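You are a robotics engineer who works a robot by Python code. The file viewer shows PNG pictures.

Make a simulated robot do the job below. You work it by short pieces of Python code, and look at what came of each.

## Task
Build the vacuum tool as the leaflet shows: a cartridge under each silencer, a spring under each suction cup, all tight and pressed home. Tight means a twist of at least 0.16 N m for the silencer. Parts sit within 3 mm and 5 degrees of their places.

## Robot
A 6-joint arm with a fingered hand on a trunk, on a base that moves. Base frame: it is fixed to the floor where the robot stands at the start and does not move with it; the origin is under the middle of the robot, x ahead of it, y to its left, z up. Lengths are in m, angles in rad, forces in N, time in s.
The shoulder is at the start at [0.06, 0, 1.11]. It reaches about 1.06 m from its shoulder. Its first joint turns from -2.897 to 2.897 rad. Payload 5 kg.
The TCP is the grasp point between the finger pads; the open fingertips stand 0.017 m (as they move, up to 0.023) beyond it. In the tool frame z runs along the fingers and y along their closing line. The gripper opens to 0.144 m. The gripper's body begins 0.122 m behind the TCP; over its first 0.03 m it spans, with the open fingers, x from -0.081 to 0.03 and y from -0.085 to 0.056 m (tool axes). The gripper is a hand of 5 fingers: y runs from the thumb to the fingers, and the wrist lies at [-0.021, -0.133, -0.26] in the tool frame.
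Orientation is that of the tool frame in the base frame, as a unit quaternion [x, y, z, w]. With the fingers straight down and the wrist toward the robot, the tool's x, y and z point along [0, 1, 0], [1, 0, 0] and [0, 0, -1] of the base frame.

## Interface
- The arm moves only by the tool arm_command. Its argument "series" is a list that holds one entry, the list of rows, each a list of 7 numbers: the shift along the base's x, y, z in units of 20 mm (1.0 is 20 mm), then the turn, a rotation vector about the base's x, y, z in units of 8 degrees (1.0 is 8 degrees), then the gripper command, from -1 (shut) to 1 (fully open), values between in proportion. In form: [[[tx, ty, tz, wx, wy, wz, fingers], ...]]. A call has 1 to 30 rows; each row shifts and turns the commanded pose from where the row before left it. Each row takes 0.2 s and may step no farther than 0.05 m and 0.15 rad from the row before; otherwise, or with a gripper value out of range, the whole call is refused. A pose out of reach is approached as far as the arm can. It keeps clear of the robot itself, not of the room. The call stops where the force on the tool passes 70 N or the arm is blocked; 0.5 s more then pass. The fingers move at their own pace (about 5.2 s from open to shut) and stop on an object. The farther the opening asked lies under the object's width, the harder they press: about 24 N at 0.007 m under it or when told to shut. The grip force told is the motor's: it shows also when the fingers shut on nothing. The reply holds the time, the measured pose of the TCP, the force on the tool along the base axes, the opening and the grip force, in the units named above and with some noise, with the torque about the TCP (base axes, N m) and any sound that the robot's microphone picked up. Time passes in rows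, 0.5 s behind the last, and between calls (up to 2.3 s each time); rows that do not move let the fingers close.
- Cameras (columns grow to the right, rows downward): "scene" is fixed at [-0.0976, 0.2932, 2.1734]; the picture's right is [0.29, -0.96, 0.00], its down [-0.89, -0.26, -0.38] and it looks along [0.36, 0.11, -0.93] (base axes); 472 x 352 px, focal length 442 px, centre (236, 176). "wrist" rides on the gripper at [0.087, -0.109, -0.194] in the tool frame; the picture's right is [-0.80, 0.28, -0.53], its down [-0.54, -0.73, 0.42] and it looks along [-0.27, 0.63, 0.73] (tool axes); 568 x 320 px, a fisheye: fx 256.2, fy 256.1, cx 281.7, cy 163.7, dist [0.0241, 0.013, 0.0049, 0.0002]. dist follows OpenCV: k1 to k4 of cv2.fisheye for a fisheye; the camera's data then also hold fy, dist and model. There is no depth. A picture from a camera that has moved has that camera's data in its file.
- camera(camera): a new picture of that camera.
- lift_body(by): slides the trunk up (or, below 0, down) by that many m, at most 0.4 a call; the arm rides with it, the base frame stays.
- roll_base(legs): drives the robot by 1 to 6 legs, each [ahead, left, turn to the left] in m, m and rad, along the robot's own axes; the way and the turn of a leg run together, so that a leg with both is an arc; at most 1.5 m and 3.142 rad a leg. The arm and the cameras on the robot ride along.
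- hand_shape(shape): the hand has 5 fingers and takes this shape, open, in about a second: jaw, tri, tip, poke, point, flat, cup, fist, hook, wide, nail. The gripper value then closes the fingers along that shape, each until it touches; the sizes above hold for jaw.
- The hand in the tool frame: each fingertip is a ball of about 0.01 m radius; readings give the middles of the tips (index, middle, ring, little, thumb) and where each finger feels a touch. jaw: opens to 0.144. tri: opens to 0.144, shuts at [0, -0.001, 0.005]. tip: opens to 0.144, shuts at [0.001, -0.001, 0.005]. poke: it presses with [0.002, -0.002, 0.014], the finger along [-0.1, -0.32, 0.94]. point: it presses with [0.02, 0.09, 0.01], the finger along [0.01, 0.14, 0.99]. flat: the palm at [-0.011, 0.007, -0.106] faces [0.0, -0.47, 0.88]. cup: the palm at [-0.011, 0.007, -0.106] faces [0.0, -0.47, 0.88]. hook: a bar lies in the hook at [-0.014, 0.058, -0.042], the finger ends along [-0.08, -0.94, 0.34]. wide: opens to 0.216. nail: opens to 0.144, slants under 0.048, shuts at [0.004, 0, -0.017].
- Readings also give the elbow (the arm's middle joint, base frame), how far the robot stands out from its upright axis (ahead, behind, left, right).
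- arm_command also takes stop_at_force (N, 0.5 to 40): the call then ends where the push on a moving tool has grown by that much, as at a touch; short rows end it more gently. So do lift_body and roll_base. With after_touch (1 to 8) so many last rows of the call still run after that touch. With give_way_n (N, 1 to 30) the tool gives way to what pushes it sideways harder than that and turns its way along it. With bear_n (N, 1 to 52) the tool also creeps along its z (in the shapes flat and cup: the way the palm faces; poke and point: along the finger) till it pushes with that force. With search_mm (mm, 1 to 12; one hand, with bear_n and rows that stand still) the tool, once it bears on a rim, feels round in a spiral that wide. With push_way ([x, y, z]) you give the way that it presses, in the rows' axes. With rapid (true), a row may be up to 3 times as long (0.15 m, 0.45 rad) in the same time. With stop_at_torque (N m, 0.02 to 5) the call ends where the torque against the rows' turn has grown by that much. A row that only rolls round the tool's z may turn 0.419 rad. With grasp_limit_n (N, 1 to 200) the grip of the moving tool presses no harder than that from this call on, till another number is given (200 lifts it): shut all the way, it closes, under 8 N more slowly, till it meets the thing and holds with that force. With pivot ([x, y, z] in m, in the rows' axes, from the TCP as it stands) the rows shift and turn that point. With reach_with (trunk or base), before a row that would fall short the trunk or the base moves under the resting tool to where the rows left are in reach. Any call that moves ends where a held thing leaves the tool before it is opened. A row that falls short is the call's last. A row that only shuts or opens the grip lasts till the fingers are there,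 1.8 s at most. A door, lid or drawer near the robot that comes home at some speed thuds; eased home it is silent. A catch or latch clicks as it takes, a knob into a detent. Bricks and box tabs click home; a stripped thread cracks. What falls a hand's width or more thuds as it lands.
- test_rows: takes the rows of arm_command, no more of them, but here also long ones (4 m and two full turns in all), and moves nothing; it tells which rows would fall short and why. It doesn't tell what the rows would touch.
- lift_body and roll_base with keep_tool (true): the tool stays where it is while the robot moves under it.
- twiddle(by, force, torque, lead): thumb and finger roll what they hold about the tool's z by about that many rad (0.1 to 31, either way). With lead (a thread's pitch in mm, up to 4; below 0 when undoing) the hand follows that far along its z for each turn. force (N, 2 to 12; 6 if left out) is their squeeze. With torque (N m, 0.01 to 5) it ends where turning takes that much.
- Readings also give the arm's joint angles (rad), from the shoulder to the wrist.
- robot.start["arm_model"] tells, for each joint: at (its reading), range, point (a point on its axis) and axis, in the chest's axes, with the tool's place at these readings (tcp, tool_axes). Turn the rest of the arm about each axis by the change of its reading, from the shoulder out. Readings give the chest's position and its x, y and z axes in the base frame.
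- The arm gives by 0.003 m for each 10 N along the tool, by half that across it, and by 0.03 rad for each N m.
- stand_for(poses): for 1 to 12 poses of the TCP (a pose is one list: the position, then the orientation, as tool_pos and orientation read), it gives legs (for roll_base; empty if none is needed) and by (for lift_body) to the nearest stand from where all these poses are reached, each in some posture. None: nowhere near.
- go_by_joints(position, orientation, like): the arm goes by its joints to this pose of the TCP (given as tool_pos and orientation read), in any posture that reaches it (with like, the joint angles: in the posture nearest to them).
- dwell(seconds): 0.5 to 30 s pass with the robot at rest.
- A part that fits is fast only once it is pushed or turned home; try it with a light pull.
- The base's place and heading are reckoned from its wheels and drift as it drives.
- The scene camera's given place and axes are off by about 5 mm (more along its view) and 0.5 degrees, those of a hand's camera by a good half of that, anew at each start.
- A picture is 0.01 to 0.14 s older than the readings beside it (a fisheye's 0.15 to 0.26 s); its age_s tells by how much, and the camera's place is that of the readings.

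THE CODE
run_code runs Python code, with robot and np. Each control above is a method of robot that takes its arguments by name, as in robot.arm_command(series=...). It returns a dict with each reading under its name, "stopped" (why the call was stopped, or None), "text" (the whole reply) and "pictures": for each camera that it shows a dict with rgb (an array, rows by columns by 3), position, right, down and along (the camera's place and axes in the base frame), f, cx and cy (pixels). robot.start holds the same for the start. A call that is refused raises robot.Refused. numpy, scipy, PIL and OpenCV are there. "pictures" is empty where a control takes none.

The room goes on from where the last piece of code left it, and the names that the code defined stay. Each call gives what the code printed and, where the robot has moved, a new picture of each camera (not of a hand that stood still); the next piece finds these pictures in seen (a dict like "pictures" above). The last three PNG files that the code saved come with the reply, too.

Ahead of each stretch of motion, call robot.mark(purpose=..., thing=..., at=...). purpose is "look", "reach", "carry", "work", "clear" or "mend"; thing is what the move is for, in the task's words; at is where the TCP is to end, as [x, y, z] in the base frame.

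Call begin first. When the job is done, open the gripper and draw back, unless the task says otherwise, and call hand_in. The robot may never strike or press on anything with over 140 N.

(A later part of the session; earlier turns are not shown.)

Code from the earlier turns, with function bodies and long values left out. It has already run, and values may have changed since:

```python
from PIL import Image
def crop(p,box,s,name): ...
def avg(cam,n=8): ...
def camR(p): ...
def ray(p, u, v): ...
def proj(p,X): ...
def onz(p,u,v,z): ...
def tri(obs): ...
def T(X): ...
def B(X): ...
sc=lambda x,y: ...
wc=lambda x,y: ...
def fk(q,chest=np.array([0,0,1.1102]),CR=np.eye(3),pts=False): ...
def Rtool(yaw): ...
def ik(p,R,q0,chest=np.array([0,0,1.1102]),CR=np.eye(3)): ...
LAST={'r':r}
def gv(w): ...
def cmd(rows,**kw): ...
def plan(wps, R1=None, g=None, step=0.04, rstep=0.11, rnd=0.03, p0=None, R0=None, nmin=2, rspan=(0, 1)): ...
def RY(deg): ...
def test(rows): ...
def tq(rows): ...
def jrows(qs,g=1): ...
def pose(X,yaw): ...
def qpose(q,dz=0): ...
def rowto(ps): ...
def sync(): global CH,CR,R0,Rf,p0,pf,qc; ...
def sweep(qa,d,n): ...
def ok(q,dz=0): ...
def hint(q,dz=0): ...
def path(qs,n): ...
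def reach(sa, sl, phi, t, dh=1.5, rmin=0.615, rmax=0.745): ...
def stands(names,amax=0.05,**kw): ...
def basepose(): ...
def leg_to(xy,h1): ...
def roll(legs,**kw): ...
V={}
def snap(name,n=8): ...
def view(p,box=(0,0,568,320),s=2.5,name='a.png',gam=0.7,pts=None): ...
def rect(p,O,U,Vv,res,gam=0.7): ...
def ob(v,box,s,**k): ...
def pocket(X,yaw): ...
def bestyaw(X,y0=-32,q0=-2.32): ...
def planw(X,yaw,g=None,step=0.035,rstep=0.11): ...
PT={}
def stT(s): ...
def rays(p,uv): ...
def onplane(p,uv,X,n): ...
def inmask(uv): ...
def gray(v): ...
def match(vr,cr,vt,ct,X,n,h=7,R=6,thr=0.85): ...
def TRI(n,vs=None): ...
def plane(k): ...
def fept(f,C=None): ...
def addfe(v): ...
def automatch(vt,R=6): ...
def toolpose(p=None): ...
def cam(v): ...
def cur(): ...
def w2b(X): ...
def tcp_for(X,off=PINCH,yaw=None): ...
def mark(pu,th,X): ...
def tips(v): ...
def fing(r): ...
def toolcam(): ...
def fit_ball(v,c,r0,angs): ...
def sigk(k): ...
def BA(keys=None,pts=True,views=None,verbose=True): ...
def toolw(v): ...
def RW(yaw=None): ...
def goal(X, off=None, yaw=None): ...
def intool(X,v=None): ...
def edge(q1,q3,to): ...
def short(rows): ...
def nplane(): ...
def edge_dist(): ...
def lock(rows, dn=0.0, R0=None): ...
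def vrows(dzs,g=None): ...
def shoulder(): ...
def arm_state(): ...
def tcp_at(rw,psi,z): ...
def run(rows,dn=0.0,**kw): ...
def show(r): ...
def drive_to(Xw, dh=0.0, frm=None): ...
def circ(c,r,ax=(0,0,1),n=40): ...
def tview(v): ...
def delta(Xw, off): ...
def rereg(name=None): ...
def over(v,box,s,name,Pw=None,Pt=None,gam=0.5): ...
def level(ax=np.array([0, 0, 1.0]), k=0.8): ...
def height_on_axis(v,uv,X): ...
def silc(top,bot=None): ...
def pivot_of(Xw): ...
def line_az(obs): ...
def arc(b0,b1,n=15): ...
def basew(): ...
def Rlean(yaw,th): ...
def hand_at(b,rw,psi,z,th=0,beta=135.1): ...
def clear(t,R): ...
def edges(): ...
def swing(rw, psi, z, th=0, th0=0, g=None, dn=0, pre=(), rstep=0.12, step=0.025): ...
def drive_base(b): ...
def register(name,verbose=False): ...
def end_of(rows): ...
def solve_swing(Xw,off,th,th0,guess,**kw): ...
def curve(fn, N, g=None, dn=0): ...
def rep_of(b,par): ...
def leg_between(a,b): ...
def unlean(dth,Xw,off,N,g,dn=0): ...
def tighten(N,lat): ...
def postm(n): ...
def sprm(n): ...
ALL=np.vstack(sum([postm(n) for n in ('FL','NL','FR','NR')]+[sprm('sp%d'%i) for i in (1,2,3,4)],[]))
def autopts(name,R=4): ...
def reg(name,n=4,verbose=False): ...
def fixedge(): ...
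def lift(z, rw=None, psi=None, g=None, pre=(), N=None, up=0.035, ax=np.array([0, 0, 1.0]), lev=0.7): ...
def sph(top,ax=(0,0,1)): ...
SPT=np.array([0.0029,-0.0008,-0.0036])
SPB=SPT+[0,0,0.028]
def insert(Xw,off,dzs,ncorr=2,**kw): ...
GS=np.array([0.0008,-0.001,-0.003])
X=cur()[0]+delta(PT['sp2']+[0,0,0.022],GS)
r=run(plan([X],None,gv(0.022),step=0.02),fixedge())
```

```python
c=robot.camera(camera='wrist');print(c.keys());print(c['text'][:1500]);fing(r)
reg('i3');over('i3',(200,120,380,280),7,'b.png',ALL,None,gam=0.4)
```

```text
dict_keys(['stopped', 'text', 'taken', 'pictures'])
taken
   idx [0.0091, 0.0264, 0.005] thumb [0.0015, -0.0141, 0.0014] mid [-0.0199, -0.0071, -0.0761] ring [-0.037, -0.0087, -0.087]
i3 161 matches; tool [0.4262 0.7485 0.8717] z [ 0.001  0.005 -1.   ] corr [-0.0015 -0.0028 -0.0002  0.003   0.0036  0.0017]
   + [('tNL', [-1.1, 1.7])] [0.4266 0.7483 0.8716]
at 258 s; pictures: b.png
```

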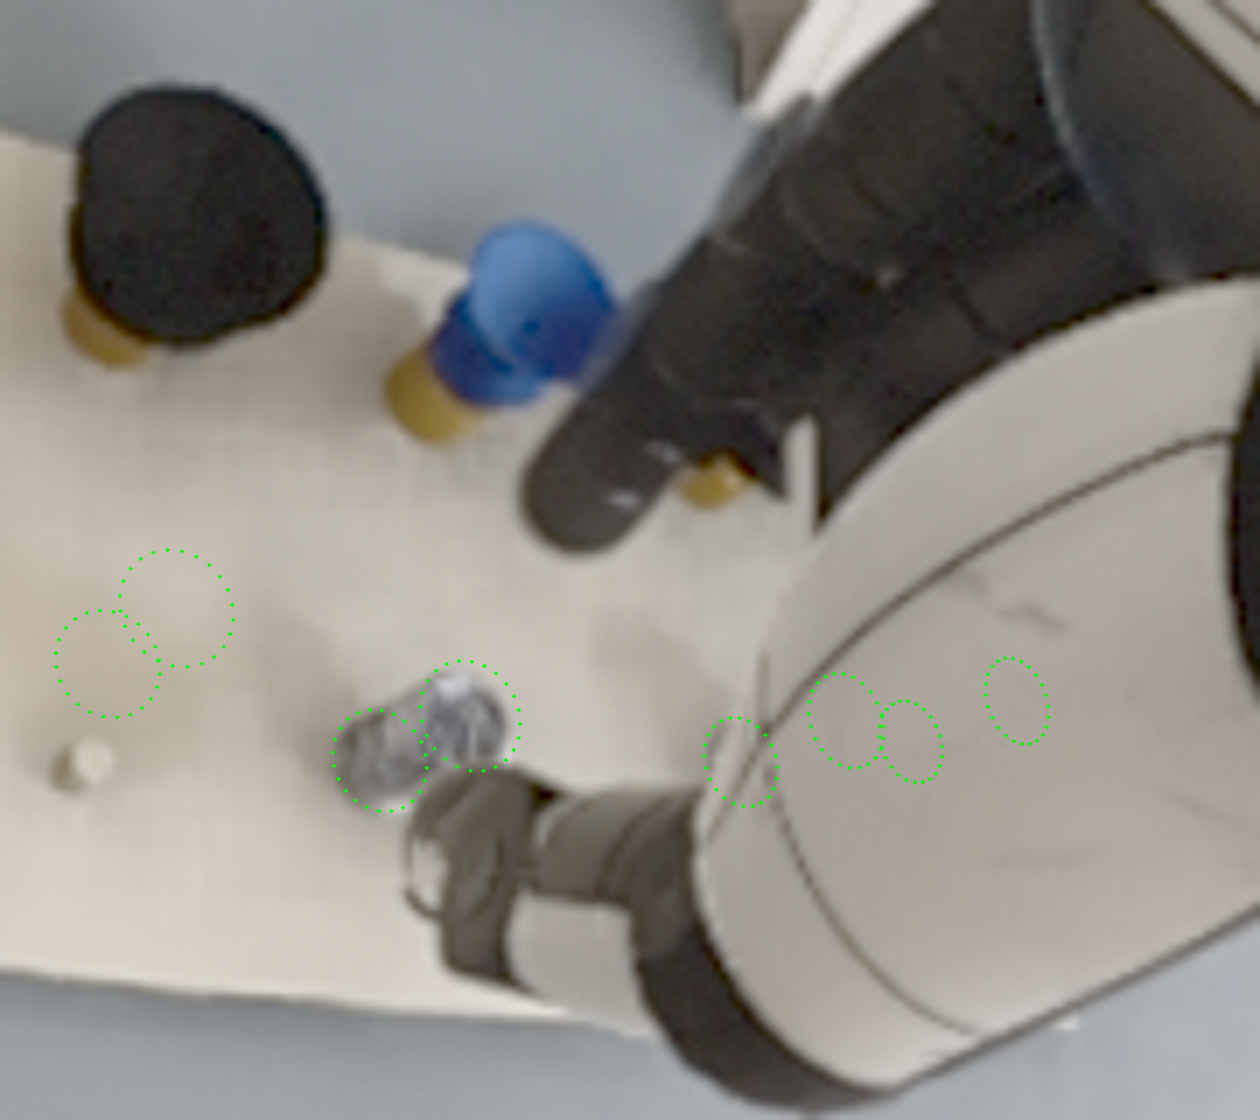

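```python
r=robot.dwell(seconds=0.5);LAST['r']=r;show(r);fing(r)
reg('i3');over('i3',(200,120,380,280),7,'b.png',ALL,None,gam=0.4)
```

```text
t 260.5 T [0.4355 0.7358 0.8718] yawT -21.0 F_T [-0.3 -0.3  0. ] M [-0.02, 0.05, -0.03] w 0.0292 ff 0.1 stop None
   | mean force: [-0.01, 0.21, -0.3]
   idx [0.0023, 0.0333, 0.0069] thumb [-0.0002, -0.0215, 0.0042] mid [-0.0191, -0.0099, -0.0733] ring [-0.0366, -0.0096, -0.0788]
i3 161 matches; tool [0.4266 0.7483 0.8716] z [ 0.001  0.005 -1.   ] corr [-0.0011 -0.0029 -0.0004  0.0028  0.0034  0.0014]
   + [('tNL', [-0.9, 1.3])] [0.4266 0.7483 0.8716]
at 262 s; pictures: scene, wrist, b.png
```

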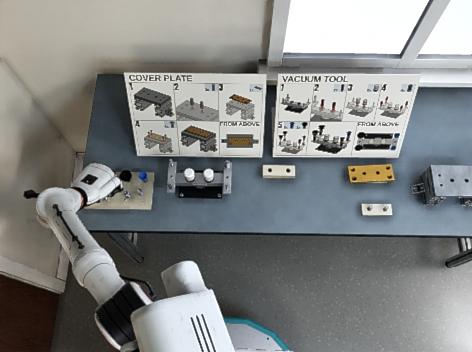

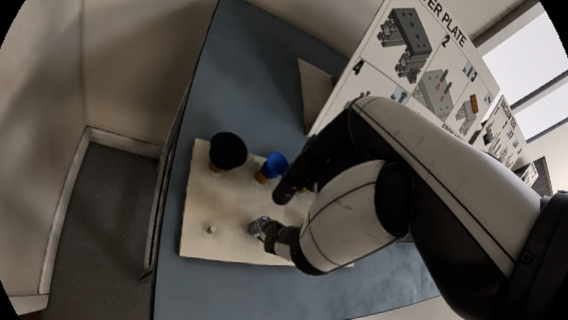

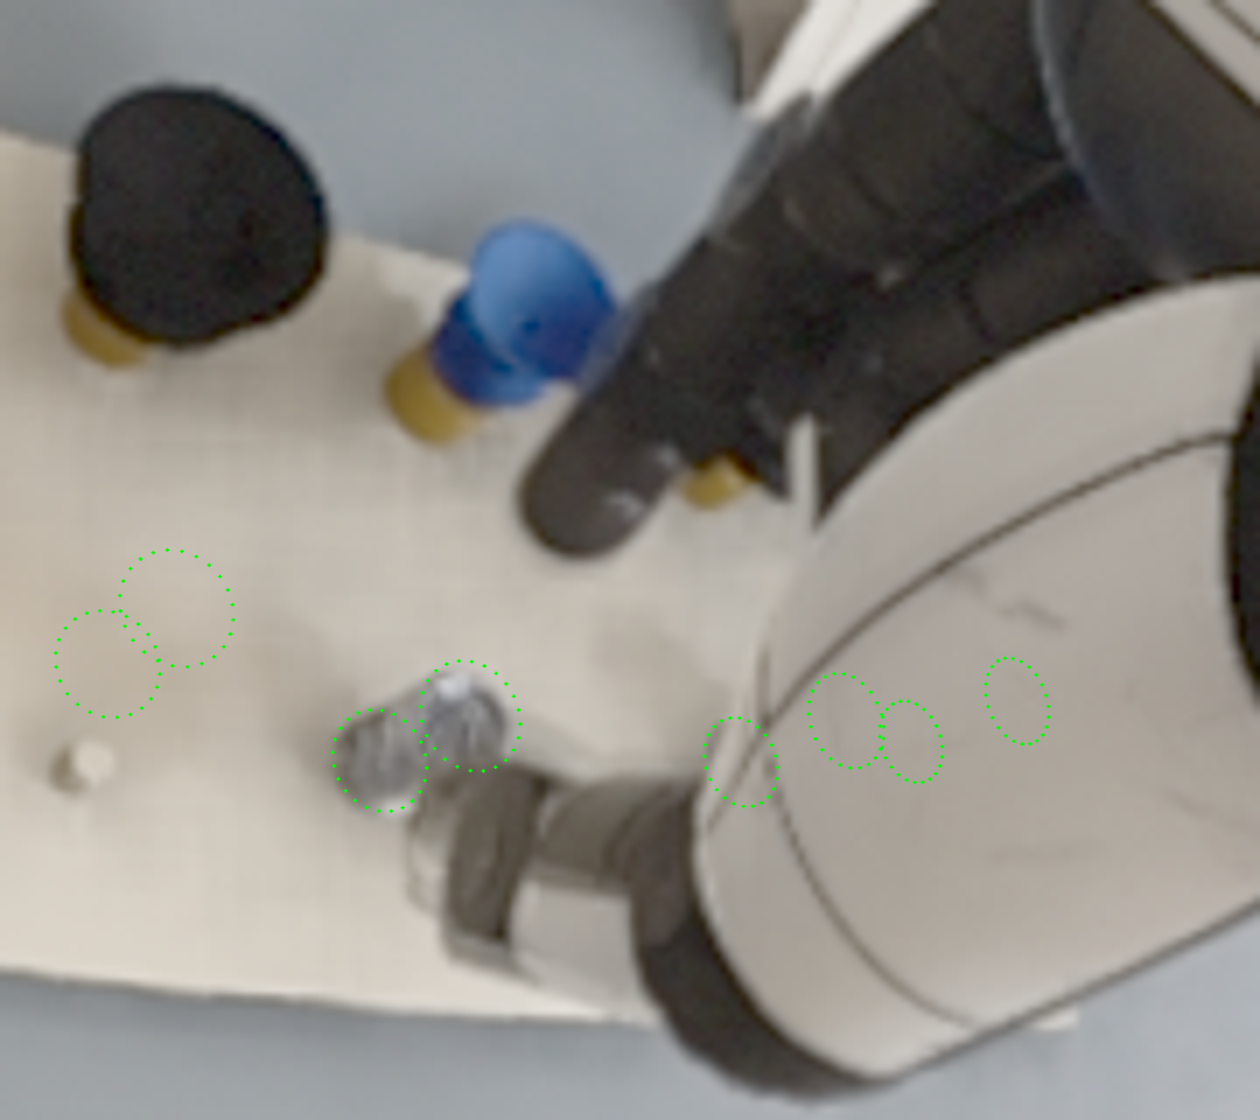

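```python
r=cmd(vrows([0],gv(0.045)));fing(r)
reg('i3');over('i3',(200,120,380,280),7,'b.png',ALL,None,gam=0.4)
```

```text
t 264.8 T [0.4355 0.7358 0.8719] yawT -21.0 F_T [-0.1  0.3  0.2] M [-0.01, 0.01, -0.01] w 0.0475 ff 0.1 stop None
   | mean force: [-0.09, 0.12, 0.13]
   idx [0.0024, 0.037, 0.0069] thumb [-0.0009, -0.0346, 0.0045] mid [-0.0198, -0.0076, -0.0717] ring [-0.0366, -0.0096, -0.0788]
i3 161 matches; tool [0.4265 0.7483 0.8716] z [ 0.001  0.005 -1.   ] corr [-0.0011 -0.0029 -0.0004  0.0029  0.0034  0.0014]
   + [('tNL', [-1.0, 1.4])] [0.4265 0.7484 0.8716]
at 265 s; pictures: scene, wrist, b.png
```

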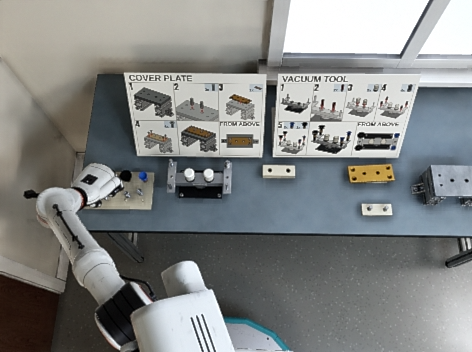

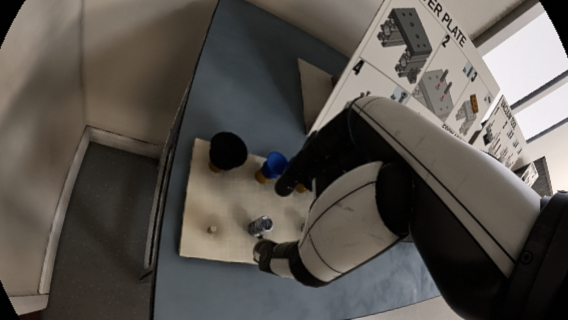

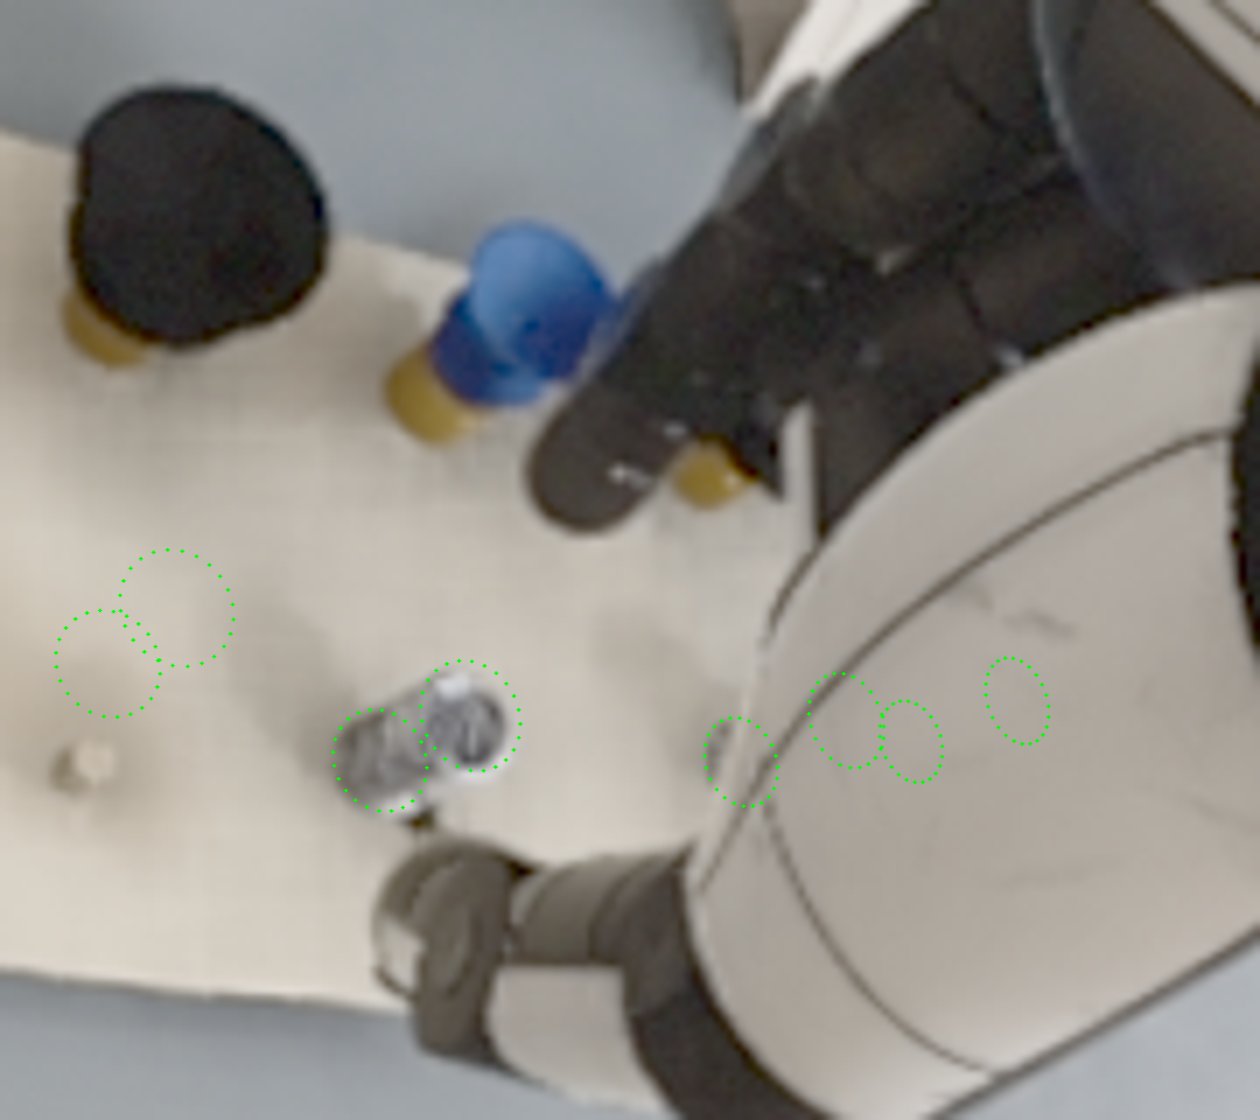

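```python
for k,v in V.items():
    rr=v.get('r')
    if rr and 'fingertips' in rr: print(k,rr['width'],rr['finger_force'],rr['fingertips'][0],rr['fingertips'][1],rr['fingertips'][2],rr['fingertips'][4])
```

```text
t1 0.14 0.0 [0.0021, 0.076, 0.0064] [-0.013, -0.0055, -0.0665] [-0.0349, -0.0098, -0.0797] [0.0005, -0.0831, 0.0027]
t2 0.14 0.1 [0.0021, 0.076, 0.0064] [-0.013, -0.0055, -0.0665] [-0.0349, -0.0098, -0.0797] [0.0005, -0.0831, 0.0027]
c1 0.0359 0.2 [0.0021, 0.0263, 0.006] [-0.0134, -0.0046, -0.0672] [-0.0349, -0.0098, -0.0797] [0.0, -0.0303, 0.0054]
c2 0.0322 0.1 [0.0074, 0.0244, 0.006] [-0.0176, -0.006, -0.0666] [-0.0365, -0.0091, -0.0782] [-0.0007, -0.0256, 0.0034]
c3 0.0334 0.1 [0.0092, 0.0235, 0.0062] [-0.0193, -0.0061, -0.0673] [-0.0365, -0.0091, -0.0782] [-0.0007, -0.0256, 0.0034]
c4 0.0277 14.2 [0.0058, 0.0202, 0.0031] [-0.0157, -0.0059, -0.081] [-0.0359, -0.0089, -0.0891] [-0.0002, -0.0107, 0.0025]
c5 0.0106 0.1 [0.0004, 0.0211, 0.0058] [-0.0122, -0.0066, -0.0676] [-0.0358, -0.0097, -0.0791] [0.0002, -0.0067, 0.0037]
c6 0.0048 0.1 [0.0015, 0.0122, 0.0054] [-0.0125, -0.0059, -0.0666] [-0.0358, -0.0097, -0.0791] [0.0003, -0.0135, 0.0044]
c7 0.0263 0.1 [0.0007, 0.0224, 0.0058] [-0.0122, -0.0051, -0.0663] [-0.0358, -0.0097, -0.0791] [-0.0001, -0.0245, 0.0035]
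c8 0.0199 7.0 [0.003, 0.0145, 0.0048] [-0.0119, -0.0051, -0.0717] [-0.0354, -0.0103, -0.0832] [0.0, -0.0173, 0.0028]
c9 0.0159 3.8 [0.0005, 0.014, 0.005] [-0.0124, -0.0029, -0.0835] [-0.0364, -0.0075, -0.0933] [-0.0007, -0.0182, 0.0026]
c10 0.0161 13.7 [0.0017, 0.0134, 0.0034] [-0.0125, -0.003, -0.0837] [-0.0357, -0.0064, -0.0916] [-0.0006, -0.0162, 0.0039]
p1 0.0161 14.1 [0.0017, 0.0134, 0.0034] [-0.0125, -0.003, -0.0837] [-0.0357, -0.0064, -0.0916] [-0.0006, -0.0162, 0.0039]
p2 0.0135 12.7 [0.0019, 0.0143, 0.0052] [-0.0125, -0.003, -0.0837] [-0.0355, -0.006, -0.0933] [0.0011, -0.0157, 0.0032]
p3 0.0118 13.3 [0.0014, 0.014, 0.0046] [-0.0127, -0.0031, -0.0843] [-0.0355, -0.006, -0.0933] [0.0011, -0.0157, 0.0032]
p4 0.0231 0.0 [0.0012, 0.0222, 0.006] [-0.0123, -0.0061, -0.067] [-0.0351, -0.0095, -0.0796] [0.0, -0.024, 0.005]
p5 0.0 13.3 [0.003, 0.0074, 0.0063] [-0.0126, -0.0031, -0.0828] [-0.0358, -0.0068, -0.093] [0.0002, -0.0073, 0.0038]
d1 0.035 0.1 [0.008, 0.024, 0.0059] [-0.0195, -0.0049, -0.0665] [-0.0351, -0.01, -0.0781] [-0.0006, -0.0274, 0.0051]
d2 0.034 13.8 [0.0113, 0.0166, 0.0021] [-0.0201, -0.0077, -0.0737] [-0.037, -0.0101, -0.0849] [0.0016, -0.0126, 0.0013]
d3 0.0213 0.1 [0.0018, 0.0202, 0.0035] [-0.0121, -0.0029, -0.0832] [-0.0363, -0.0055, -0.0934] [-0.0028, -0.014, 0.0033]
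d4 0.0165 13.3 [0.0018, 0.0137, 0.0044] [-0.0123, -0.0048, -0.0748] [-0.0352, -0.0101, -0.0848] [-0.0006, -0.0155, 0.0032]
e1 0.0152 14.4 [0.0018, 0.0137, 0.0044] [-0.012, -0.004, -0.0828] [-0.0359, -0.0074, -0.0923] [0.0003, -0.0148, 0.0032]
e2 0.013 13.9 [0.0018, 0.0137, 0.0044] [-0.0124, -0.0034, -0.0831] [-0.0365, -0.0065, -0.093] [0.0008, -0.0147, 0.0024]
e3 0.0134 14.0 [0.0018, 0.0137, 0.0044] [-0.0124, -0.0034, -0.0831] [-0.0365, -0.0065, -0.093] [0.0008, -0.0147, 0.0024]
e4 0.0199 0.0 [-0.0004, 0.0216, 0.0062] [-0.0122, -0.006, -0.0666] [-0.0363, -0.0095, -0.0804] [0.0002, -0.0231, 0.0049]
e5 0.0 12.5 [0.0019, 0.0076, 0.0055] [-0.0116, -0.0056, -0.0762] [-0.0352, -0.009, -0.086] [-0.001, -0.0084, 0.0046]
s1 0.0442 0.0 [0.0, 0.0329, 0.0056] [-0.0115, -0.0057, -0.0666] [-0.0343, -0.0095, -0.0781] [-0.0001, -0.0349, 0.0033]
s2 0.0442 0.1 [0.0, 0.0329, 0.0056] [-0.0115, -0.0057, -0.0666] [-0.0343, -0.0095, -0.0781] [-0.0001, -0.0349, 0.0033]
s3 0.029 4.7 [0.0011, 0.0215, 0.0052] [-0.0124, -0.0039, -0.0769] [-0.035, -0.0095, -0.0878] [0.0, -0.0252, 0.0039]
s4 0.0248 9.2 [0.0004, 0.0208, 0.006] [-0.0117, -0.0027, -0.0839] [-0.0361, -0.0058, -0.0931] [0.0005, -0.0241, 0.0044]
s5 0.0248 9.4 [0.0004, 0.0208, 0.006] [-0.0117, -0.0027, -0.0839] [-0.0361, -0.0058, -0.0931] [0.0005, -0.0241, 0.0044]
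s6 0.0231 6.1 [0.0007, 0.0219, 0.0053] [-0.0117, -0.0027, -0.0839] [-0.0361, -0.0058, -0.0931] [-0.0011, -0.024, 0.0036]
s7 0.0248 9.0 [0.0012, 0.0207, 0.0057] [-0.0117, -0.0027, -0.0839] [-0.0361, -0.0058, -0.0931] [-0.0011, -0.024, 0.0036]
s8 0.0317 0.0 [0.008, 0.0252, 0.0059] [-0.012, -0.004, -0.0733] [-0.0355, -0.0074, -0.0848] [-0.0089, -0.0262, 0.0046]
s9 0.0261 8.7 [0.0, 0.0218, 0.0057] [-0.0122, -0.004, -0.0837] [-0.0356, -0.007, -0.0915] [-0.0003, -0.0244, 0.0044]
s10 0.0252 20.5 [0.0013, 0.0207, 0.0058] [-0.0115, -0.0026, -0.0839] [-0.036, -0.0058, -0.0918] [-0.0017, -0.0225, 0.0043]
s11 0.046 0.0 [0.0002, 0.0324, 0.0058] [-0.0118, -0.0045, -0.0662] [-0.0348, -0.0096, -0.0796] [-0.0006, -0.0337, 0.0026]
f1 0.046 0.0 [0.0002, 0.0324, 0.0058] [-0.0118, -0.0045, -0.0662] [-0.0348, -0.0096, -0.0796] [-0.0006, -0.0337, 0.0026]
f2 0.046 0.1 [0.0002, 0.0324, 0.0058] [-0.0118, -0.0045, -0.0662] [-0.0348, -0.0096, -0.0796] [-0.0006, -0.0337, 0.0026]
f3 0.046 0.0 [0.0002, 0.0324, 0.0058] [-0.0118, -0.0045, -0.0662] [-0.0348, -0.0096, -0.0796] [-0.0006, -0.0337, 0.0026]
f4 0.046 0.0 [0.0002, 0.0324, 0.0058] [-0.0118, -0.0045, -0.0662] [-0.0348, -0.0096, -0.0796] [-0.0006, -0.0337, 0.0026]
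f5 0.0286 8.9 [0.0013, 0.0219, 0.0051] [-0.0119, -0.0052, -0.079] [-0.035, -0.0093, -0.0887] [-0.0001, -0.0245, 0.0037]
f6 0.0286 9.2 [0.0013, 0.0219, 0.0051] [-0.0117, -0.0043, -0.0834] [-0.0344, -0.006, -0.0925] [-0.0001, -0.0245, 0.0037]
g1 0.0299 9.2 [0.0013, 0.0219, 0.0051] [-0.0124, -0.0029, -0.0831] [-0.0344, -0.006, -0.0925] [-0.0011, -0.0237, 0.0045]
g2 0.029 9.4 [0.0002, 0.0225, 0.005] [-0.0124, -0.0029, -0.0831] [-0.0344, -0.006, -0.0925] [-0.0003, -0.024, 0.0037]
g3 0.0286 8.5 [0.0002, 0.0225, 0.005] [-0.0124, -0.0029, -0.0831] [-0.0344, -0.006, -0.0925] [0.0001, -0.0236, 0.0041]
g4 0.0458 0.1 [0.0012, 0.0324, 0.0046] [-0.0131, -0.0051, -0.067] [-0.0348, -0.0102, -0.0776] [0.0006, -0.0338, 0.0038]
g5 0.0262 9.9 [0.0002, 0.0216, 0.0062] [-0.0119, -0.0043, -0.0824] [-0.0359, -0.0082, -0.0918] [0.0002, -0.0239, 0.0037]
g6 0.0248 19.9 [0.0013, 0.0212, 0.005] [-0.0121, -0.0024, -0.0829] [-0.0348, -0.0058, -0.0928] [-0.0022, -0.0229, 0.0034]
h1 0.0453 0.1 [-0.0004, 0.0318, 0.0061] [-0.0129, -0.0055, -0.0666] [-0.0348, -0.0098, -0.0791] [-0.0004, -0.0339, 0.0039]
h2 0.0258 0.2 [0.0011, 0.0228, 0.0063] [-0.0129, -0.0055, -0.0666] [-0.0348, -0.0098, -0.0791] [0.0008, -0.0243, 0.004]
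h3 0.0103 4.6 [0.0014, 0.0144, 0.0057] [-0.0115, -0.0055, -0.0743] [-0.0347, -0.0097, -0.0851] [-0.0003, -0.0186, 0.0044]
h4 0.0115 5.9 [0.0014, 0.0144, 0.0057] [-0.0115, -0.0027, -0.0829] [-0.0359, -0.006, -0.0921] [-0.0003, -0.0186, 0.0044]
h5 0.0112 6.1 [0.0014, 0.0144, 0.0057] [-0.0115, -0.0027, -0.0829] [-0.0349, -0.0063, -0.0924] [0.0009, -0.017, 0.0044]
h6 0.0112 5.5 [0.0014, 0.0144, 0.0057] [-0.0115, -0.0027, -0.0829] [-0.0349, -0.0063, -0.0924] [0.0009, -0.017, 0.0044]
h7 0.0113 5.5 [0.0014, 0.0144, 0.0057] [-0.0115, -0.0027, -0.0829] [-0.0349, -0.0063, -0.0924] [0.0, -0.0174, 0.0042]
h8 0.0252 0.2 [0.0034, 0.0218, 0.0063] [-0.0146, -0.0051, -0.0663] [-0.0345, -0.0095, -0.0777] [0.0001, -0.0244, 0.004]
i1 0.032 0.0 [0.0094, 0.0223, 0.0048] [-0.0204, -0.0053, -0.0661] [-0.036, -0.0099, -0.0778] [0.0001, -0.0244, 0.004]
i2 0.0352 5.7 [0.0091, 0.0264, 0.005] [-0.0199, -0.0071, -0.0761] [-0.037, -0.0087, -0.087] [0.0015, -0.0141, 0.0014]
i3 0.0475 0.1 [0.0024, 0.037, 0.0069] [-0.0198, -0.0076, -0.0717] [-0.0366, -0.0096, -0.0788] [-0.0009, -0.0346, 0.0045]
at 265 s; pictures: none, as the robot has not moved
```

```python
snap('i4',2)
a=view(V['i4'],(240,90,400,270),4,None,0.4);b=view(V['h1'],(240,90,400,270),4,None,0.4)
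Image.fromarray(np.hstack([a,b])).save('a.png')
```

```text
at 265 s; pictures: a.png
```

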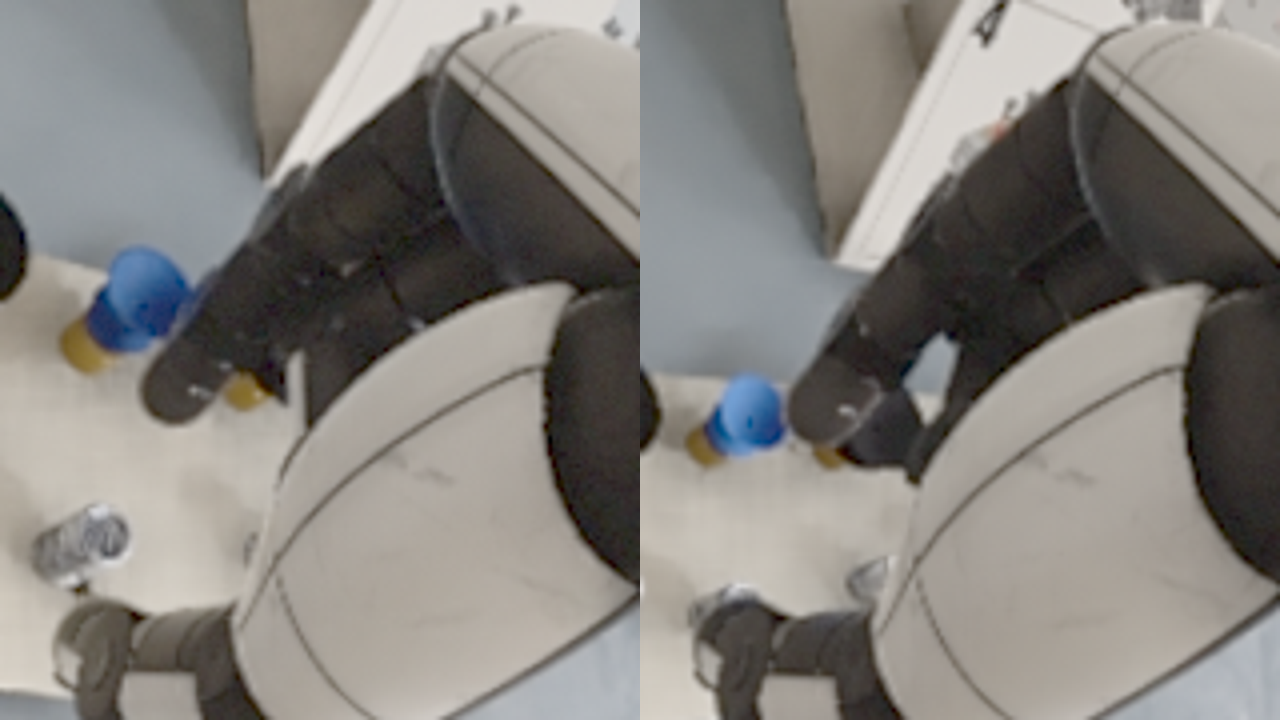

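```python
mark('mend','spring',cur()[0]+[0,0,0.018])
g0=LAST['g'];rows=vrows([0.006,0.008],g0)+vrows([0.004,0],gv(0.072))
r=run(rows,fixedge(),grasp_limit_n=9);fing(r)
```

```text
edges [0.0019 0.0022]
t 266.1 T [0.4343 0.7367 0.8904] yawT -21.0 F_T [-0.6  1.  -0.2] M [0.0, -0.01, 0.05] w 0.0729 ff 0.0 stop None
   idx [0.0036, 0.047, 0.006] thumb [-0.0002, -0.0474, 0.0054] q [-2.365, 1.014, 0.0, 1.091, -1.056, 1.035, 1.318]
   idx [0.0036, 0.047, 0.006] thumb [-0.0002, -0.0474, 0.0054] mid [-0.0203, -0.0068, -0.0689] ring [-0.0373, -0.0102, -0.0778]
at 266 s; pictures: scene, wrist
```

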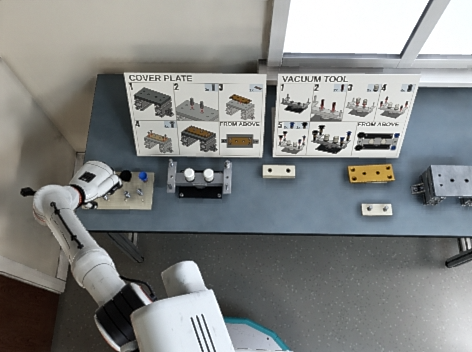

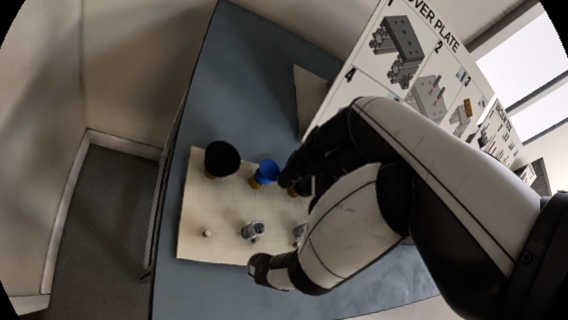

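```python
r=cmd(vrows([0],gv(0.115)));fing(r)
```

```text
t 267.1 T [0.4344 0.7366 0.8904] yawT -21.0 F_T [-0.7  0.6  0.1] M [0.0, 0.01, -0.01] w 0.1148 ff 0.1 stop None
   | mean force: [-0.14, -0.37, 0.06]
   idx [0.001, 0.068, 0.0063] thumb [-0.0002, -0.0694, 0.0036] mid [-0.0199, -0.005, -0.0669] ring [-0.0373, -0.0102, -0.0778]
at 267 s; pictures: scene, wrist
```

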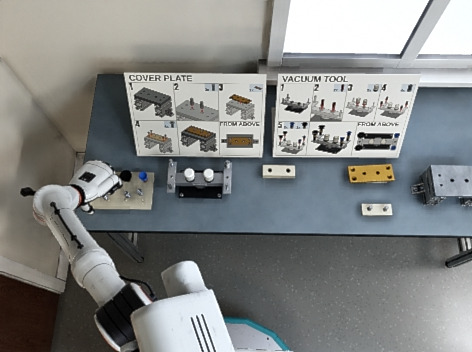

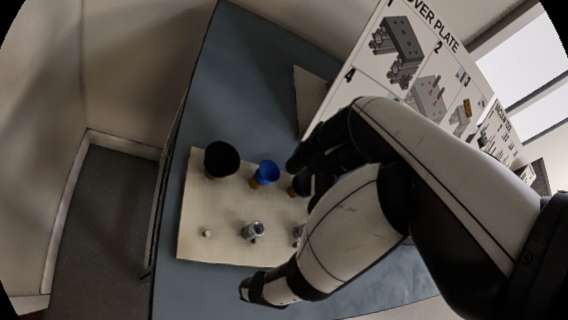

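```python
r=cmd(vrows([0],gv(0.046)),grasp_limit_n=14);fing(r)
```

```text
t 270.6 T [0.4343 0.7367 0.8904] yawT -21.0 F_T [ 0.1 -0.  -1.1] M [0.02, -0.01, -0.01] w 0.05 ff 0.1 stop None
   | mean force: [0.07, -0.04, 0.03]
   idx [0.0019, 0.0375, 0.0071] thumb [-0.0002, -0.0341, 0.0045] mid [-0.0197, -0.0081, -0.07] ring [-0.0366, -0.0107, -0.0794]
at 271 s; pictures: scene, wrist
```

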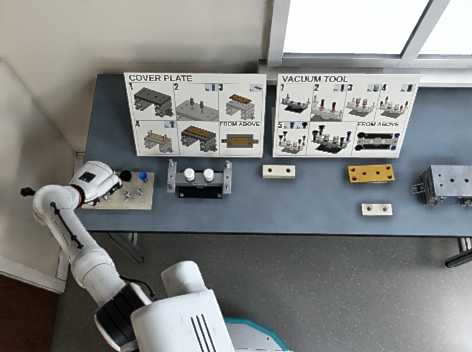

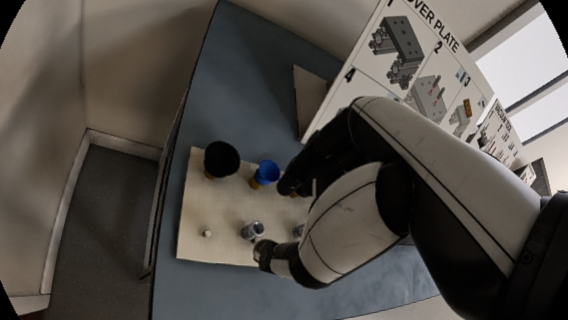

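```python
r=cmd(vrows([0],-1.0),grasp_limit_n=20);fing(r)
```

```text
t 276.1 T [0.4344 0.7366 0.8904] yawT -21.0 F_T [-0.2  0.3  0.6] M [0.0, 0.01, -0.03] w 0.0173 ff 0.0 stop None
   | mean force: [-0.03, 0.19, -0.08]
   idx [0.0012, 0.0306, 0.0057] thumb [-0.0004, -0.0066, 0.0043] mid [-0.0147, -0.0059, -0.0674] ring [-0.0344, -0.0104, -0.0796]
at 276 s; pictures: scene, wrist
```

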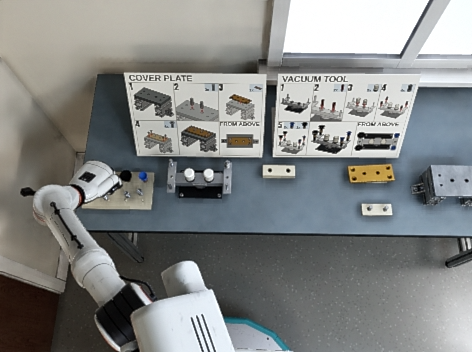

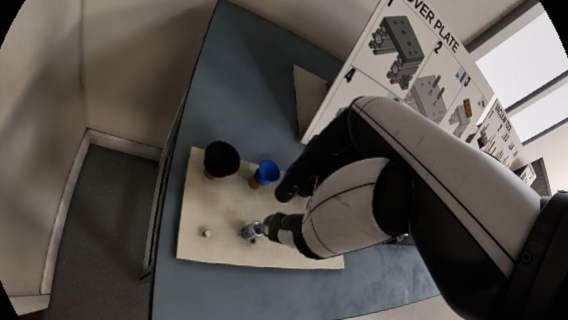

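```python
r=cmd(vrows([0],gv(0.020)));fing(r)
```

```text
t 278.3 T [0.4344 0.7366 0.8904] yawT -21.0 F_T [ 0.1 -0.  -0.2] M [-0.01, 0.05, -0.02] w 0.0201 ff 0.1 stop None
   | mean force: [-0.2, -0.32, 0.29]
   idx [0.0098, 0.0186, 0.0057] thumb [0.0005, -0.0204, 0.0035] mid [-0.0199, -0.0062, -0.0672] ring [-0.0364, -0.0095, -0.0782]
at 278 s; pictures: scene, wrist
```

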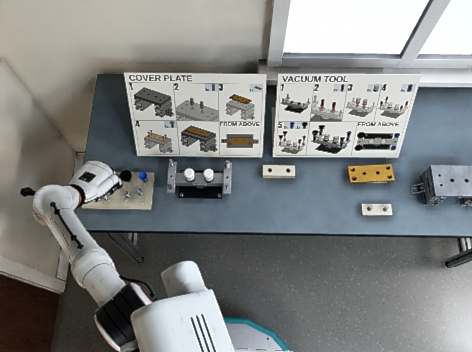

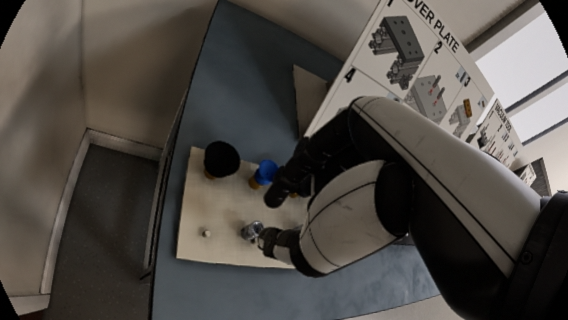

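```python
r=robot.hand_shape(shape='tip');LAST['r']=r;LAST['g']=1.0;show(r);fing(r)
```

```text
t 279.2 T [0.4344 0.7366 0.8904] yawT -21.0 F_T [-0.9 -0.7 -0.1] M [0.04, -0.01, 0.04] w 0.0826 ff 0.1 stop None
   idx [0.0089, 0.0527, 0.0064] thumb [-0.0007, -0.0559, 0.0049] mid [-0.0207, -0.0057, -0.0673] ring [-0.0374, -0.0098, -0.0782]
at 279 s; pictures: scene, wrist
```

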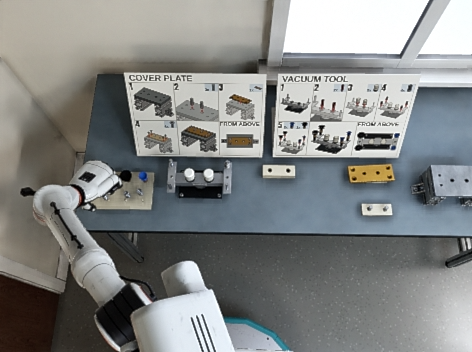

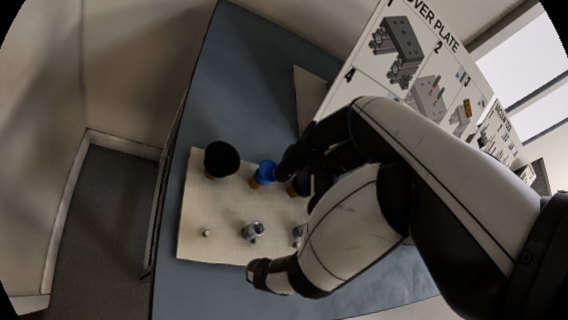

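```python
r=robot.dwell(seconds=1.0);LAST['r']=r;show(r);fing(r)
snap('i4',3)
a=view(V['i4'],(240,70,420,250),4,None,0.35);b=view(V['t2'],(240,70,420,250),4,None,0.35)
Image.fromarray(np.hstack([a,b])).save('a.png')
```

```text
t 282.4 T [0.4344 0.7366 0.8904] yawT -21.0 F_T [ 0.5  0.5 -0.5] M [0.03, -0.02, -0.02] w 0.1312 ff 0.1 stop None
   | mean force: [0.05, 0.09, -0.5]
   idx [0.0008, 0.082, 0.0033] thumb [0.0005, -0.083, 0.0027] mid [-0.0207, -0.0057, -0.0673] ring [-0.0387, -0.0097, -0.0777]
at 283 s; pictures: scene, wrist, a.png
```

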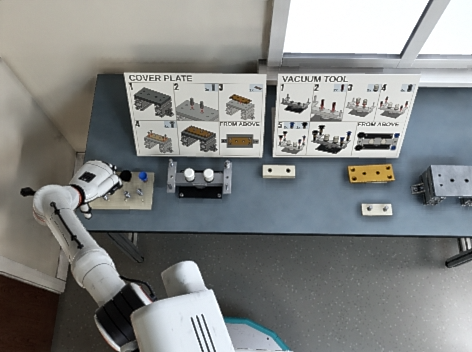

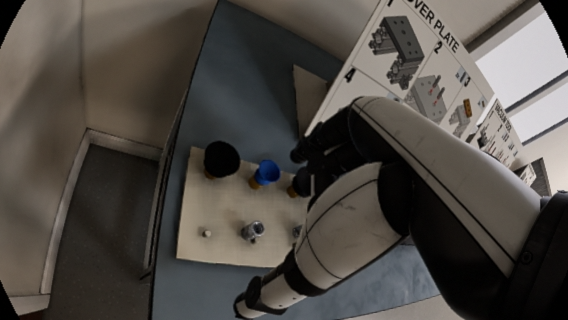

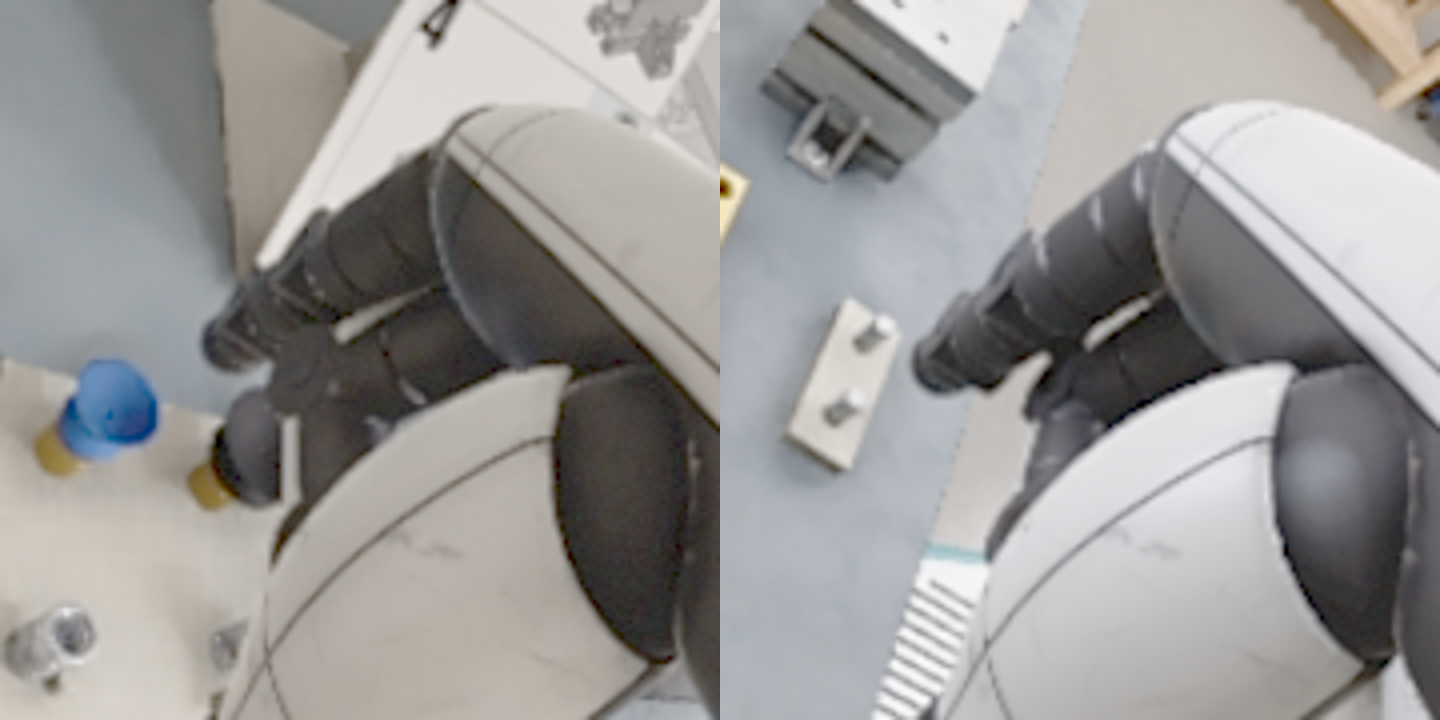

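```python
r=run(vrows([0.007,0.008]),0.0)
r=robot.hand_shape(shape='tri');LAST['r']=r;show(r);fing(r)
```

```text
t 286.2 T [0.4345 0.7361 0.907 ] yawT -20.9 F_T [-0.3 -0.6  0.1] M [0.02, 0.02, 0.01] w 0.1312 ff 0.0 stop None
   idx [0.0008, 0.082, 0.0033] thumb [0.0005, -0.083, 0.0027] q [-2.365, 0.99, 0.0, 1.094, -1.051, 1.052, 1.297]
t 287.2 T [0.4346 0.7358 0.9065] yawT -20.8 F_T [ 1.2  0.6 -0.4] M [0.03, 0.02, 0.02] w 0.1322 ff 0.0 stop None
   idx [0.0125, 0.0815, 0.0056] thumb [0.0005, -0.083, 0.0027] mid [-0.0171, 0.07, 0.0054] ring [-0.0387, -0.0097, -0.0777]
at 287 s; pictures: scene, wrist
```

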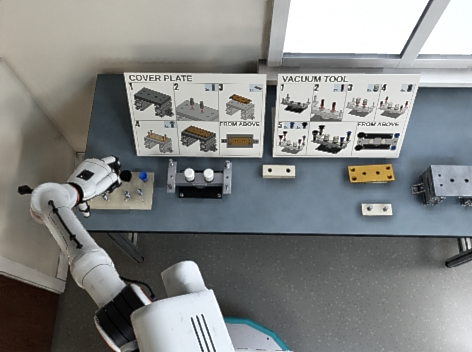

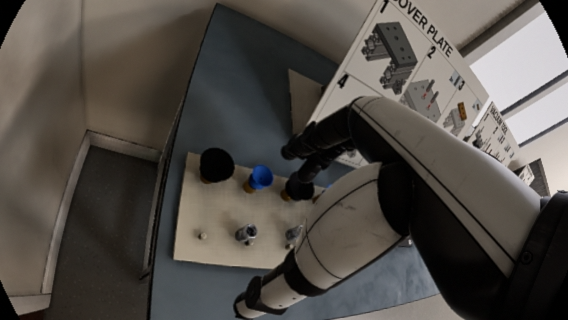

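```python
r=robot.hand_shape(shape='tip');LAST['r']=r;show(r);fing(r)
mark('reach','spring',w2b(PT['sp2']+[0,0,-0.003]))
r=run(vrows([-0.001]*18,gv(0.045)),fixedge(),grasp_limit_n=20);fing(r)
reg('i5');print(intool(PT['sp2']))
```

```text
t 288.5 T [0.4345 0.736  0.9067] yawT -20.8 F_T [ 0.3  0.3 -0.8] M [0.02, 0.01, 0.0] w 0.1309 ff 0.0 stop None
   idx [0.0026, 0.0806, 0.0044] thumb [0.0005, -0.083, 0.0027] mid [-0.0145, -0.0041, -0.0602] ring [-0.0387, -0.0097, -0.0777]
edges [0.0022 0.0019]
t 292.7 T [0.4341 0.7374 0.8876] yawT -20.8 F_T [0.2 0.1 0. ] M [0.02, 0.02, 0.01] w 0.0443 ff 0.2 stop None
   idx [0.0001, 0.0322, 0.0063] thumb [0.0006, -0.0335, 0.0046] q [-2.365, 1.021, 0.0, 1.089, -1.058, 1.033, 1.323]
   idx [0.0001, 0.0322, 0.0063] thumb [0.0006, -0.0335, 0.0046] mid [-0.0119, -0.006, -0.0665] ring [-0.0376, -0.0106, -0.0788]
i5 141 matches; tool [0.4268 0.7489 0.8878] z [ 0.002  0.005 -1.   ] corr [-0.0003 -0.0016  0.0021  0.0016  0.0006  0.0005]
   + [('tNL', [-1.0, 1.2])] [0.4273 0.7487 0.8876]
[ 0.001  -0.001   0.0347]
at 293 s; pictures: scene, wrist
```

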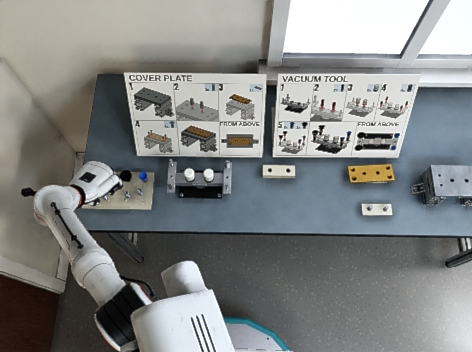

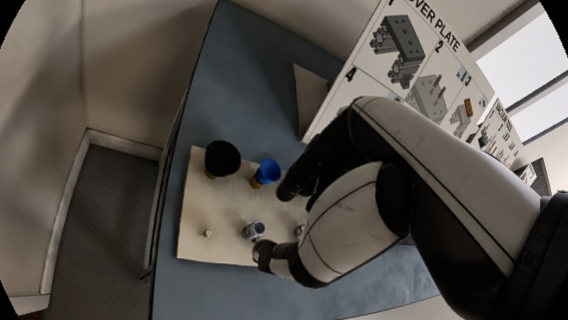

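```python
over('i5',(225,205,285,255),20,'b.png',sprm('sp2'),None,gam=0.9)
```

```text
at 293 s; pictures: b.png
```

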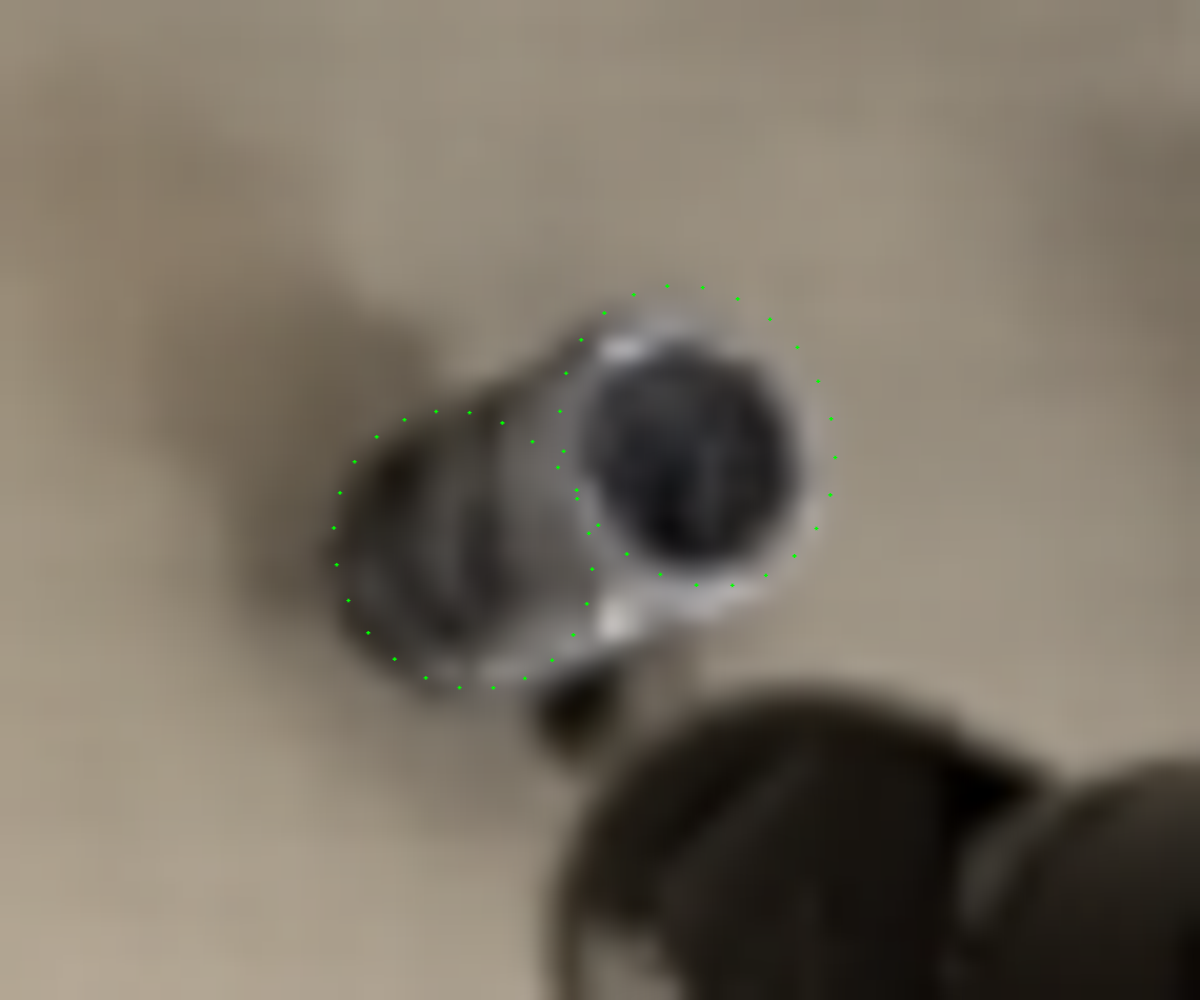

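```python
Xt=onz(cam('i5'),225+690/20,205+455/20,PT['sp2'][2]);print(Xt-PT['sp2'])
Xs=PT['sp2']*0.3+Xt*0.7
GS=np.array([0.0007,-0.001,-0.003])
X=cur()[0]+delta(Xs,GS)
r=run(plan([X],None,gv(0.022),step=0.016),0.0);snap('i6',1)
r=cmd(vrows([0],gv(0.009)),grasp_limit_n=6) if abs(r['fingertips'][0][0])<0.0035 else r
fing(r);reg('i7');print(intool(Xs))
over('i7',(230,180,310,260),14,'b.png',sprm('sp2'),None)
```

```text
[-0.0012  0.0005  0.    ]
t 294.2 T [0.4334 0.7372 0.8502] yawT -20.0 F_T [-0.1 -0.1  0.5] M [-0.01, 0.0, -0.01] w 0.0218 ff 0.1 stop None
   idx [0.0012, 0.0167, 0.0053] thumb [-0.0002, -0.0183, 0.0029] q [-2.365, 1.079, 0.0, 1.079, -1.07, 0.984, 1.363]
t 295.2 T [0.4334 0.7371 0.8502] yawT -20.0 F_T [-0.3  0.1  0.3] M [0.04, 0.01, -0.03] w 0.0112 ff 6.5 stop None
   | mean force: [-0.21, -0.2, -0.15]
   | touch: [[0.0013, 0.007, 0.0056], -, -, -, [0.0007, -0.008, 0.0041]]
   idx [0.0012, 0.0138, 0.0063] thumb [0.0001, -0.0168, 0.0042] mid [-0.0123, -0.0058, -0.0712] ring [-0.0366, -0.0097, -0.0831]
i7 186 matches; tool [0.4258 0.7492 0.8491] z [-0.003  0.001 -1.   ] corr [-0.0009 -0.0027 -0.0002  0.0021  0.0005  0.0006]
   + [('tNL', [-1.2, 1.6])] [0.4261 0.7491 0.849 ]
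[ 0.0013 -0.0006 -0.0039]
at 295 s; pictures: scene, wrist, b.png
```

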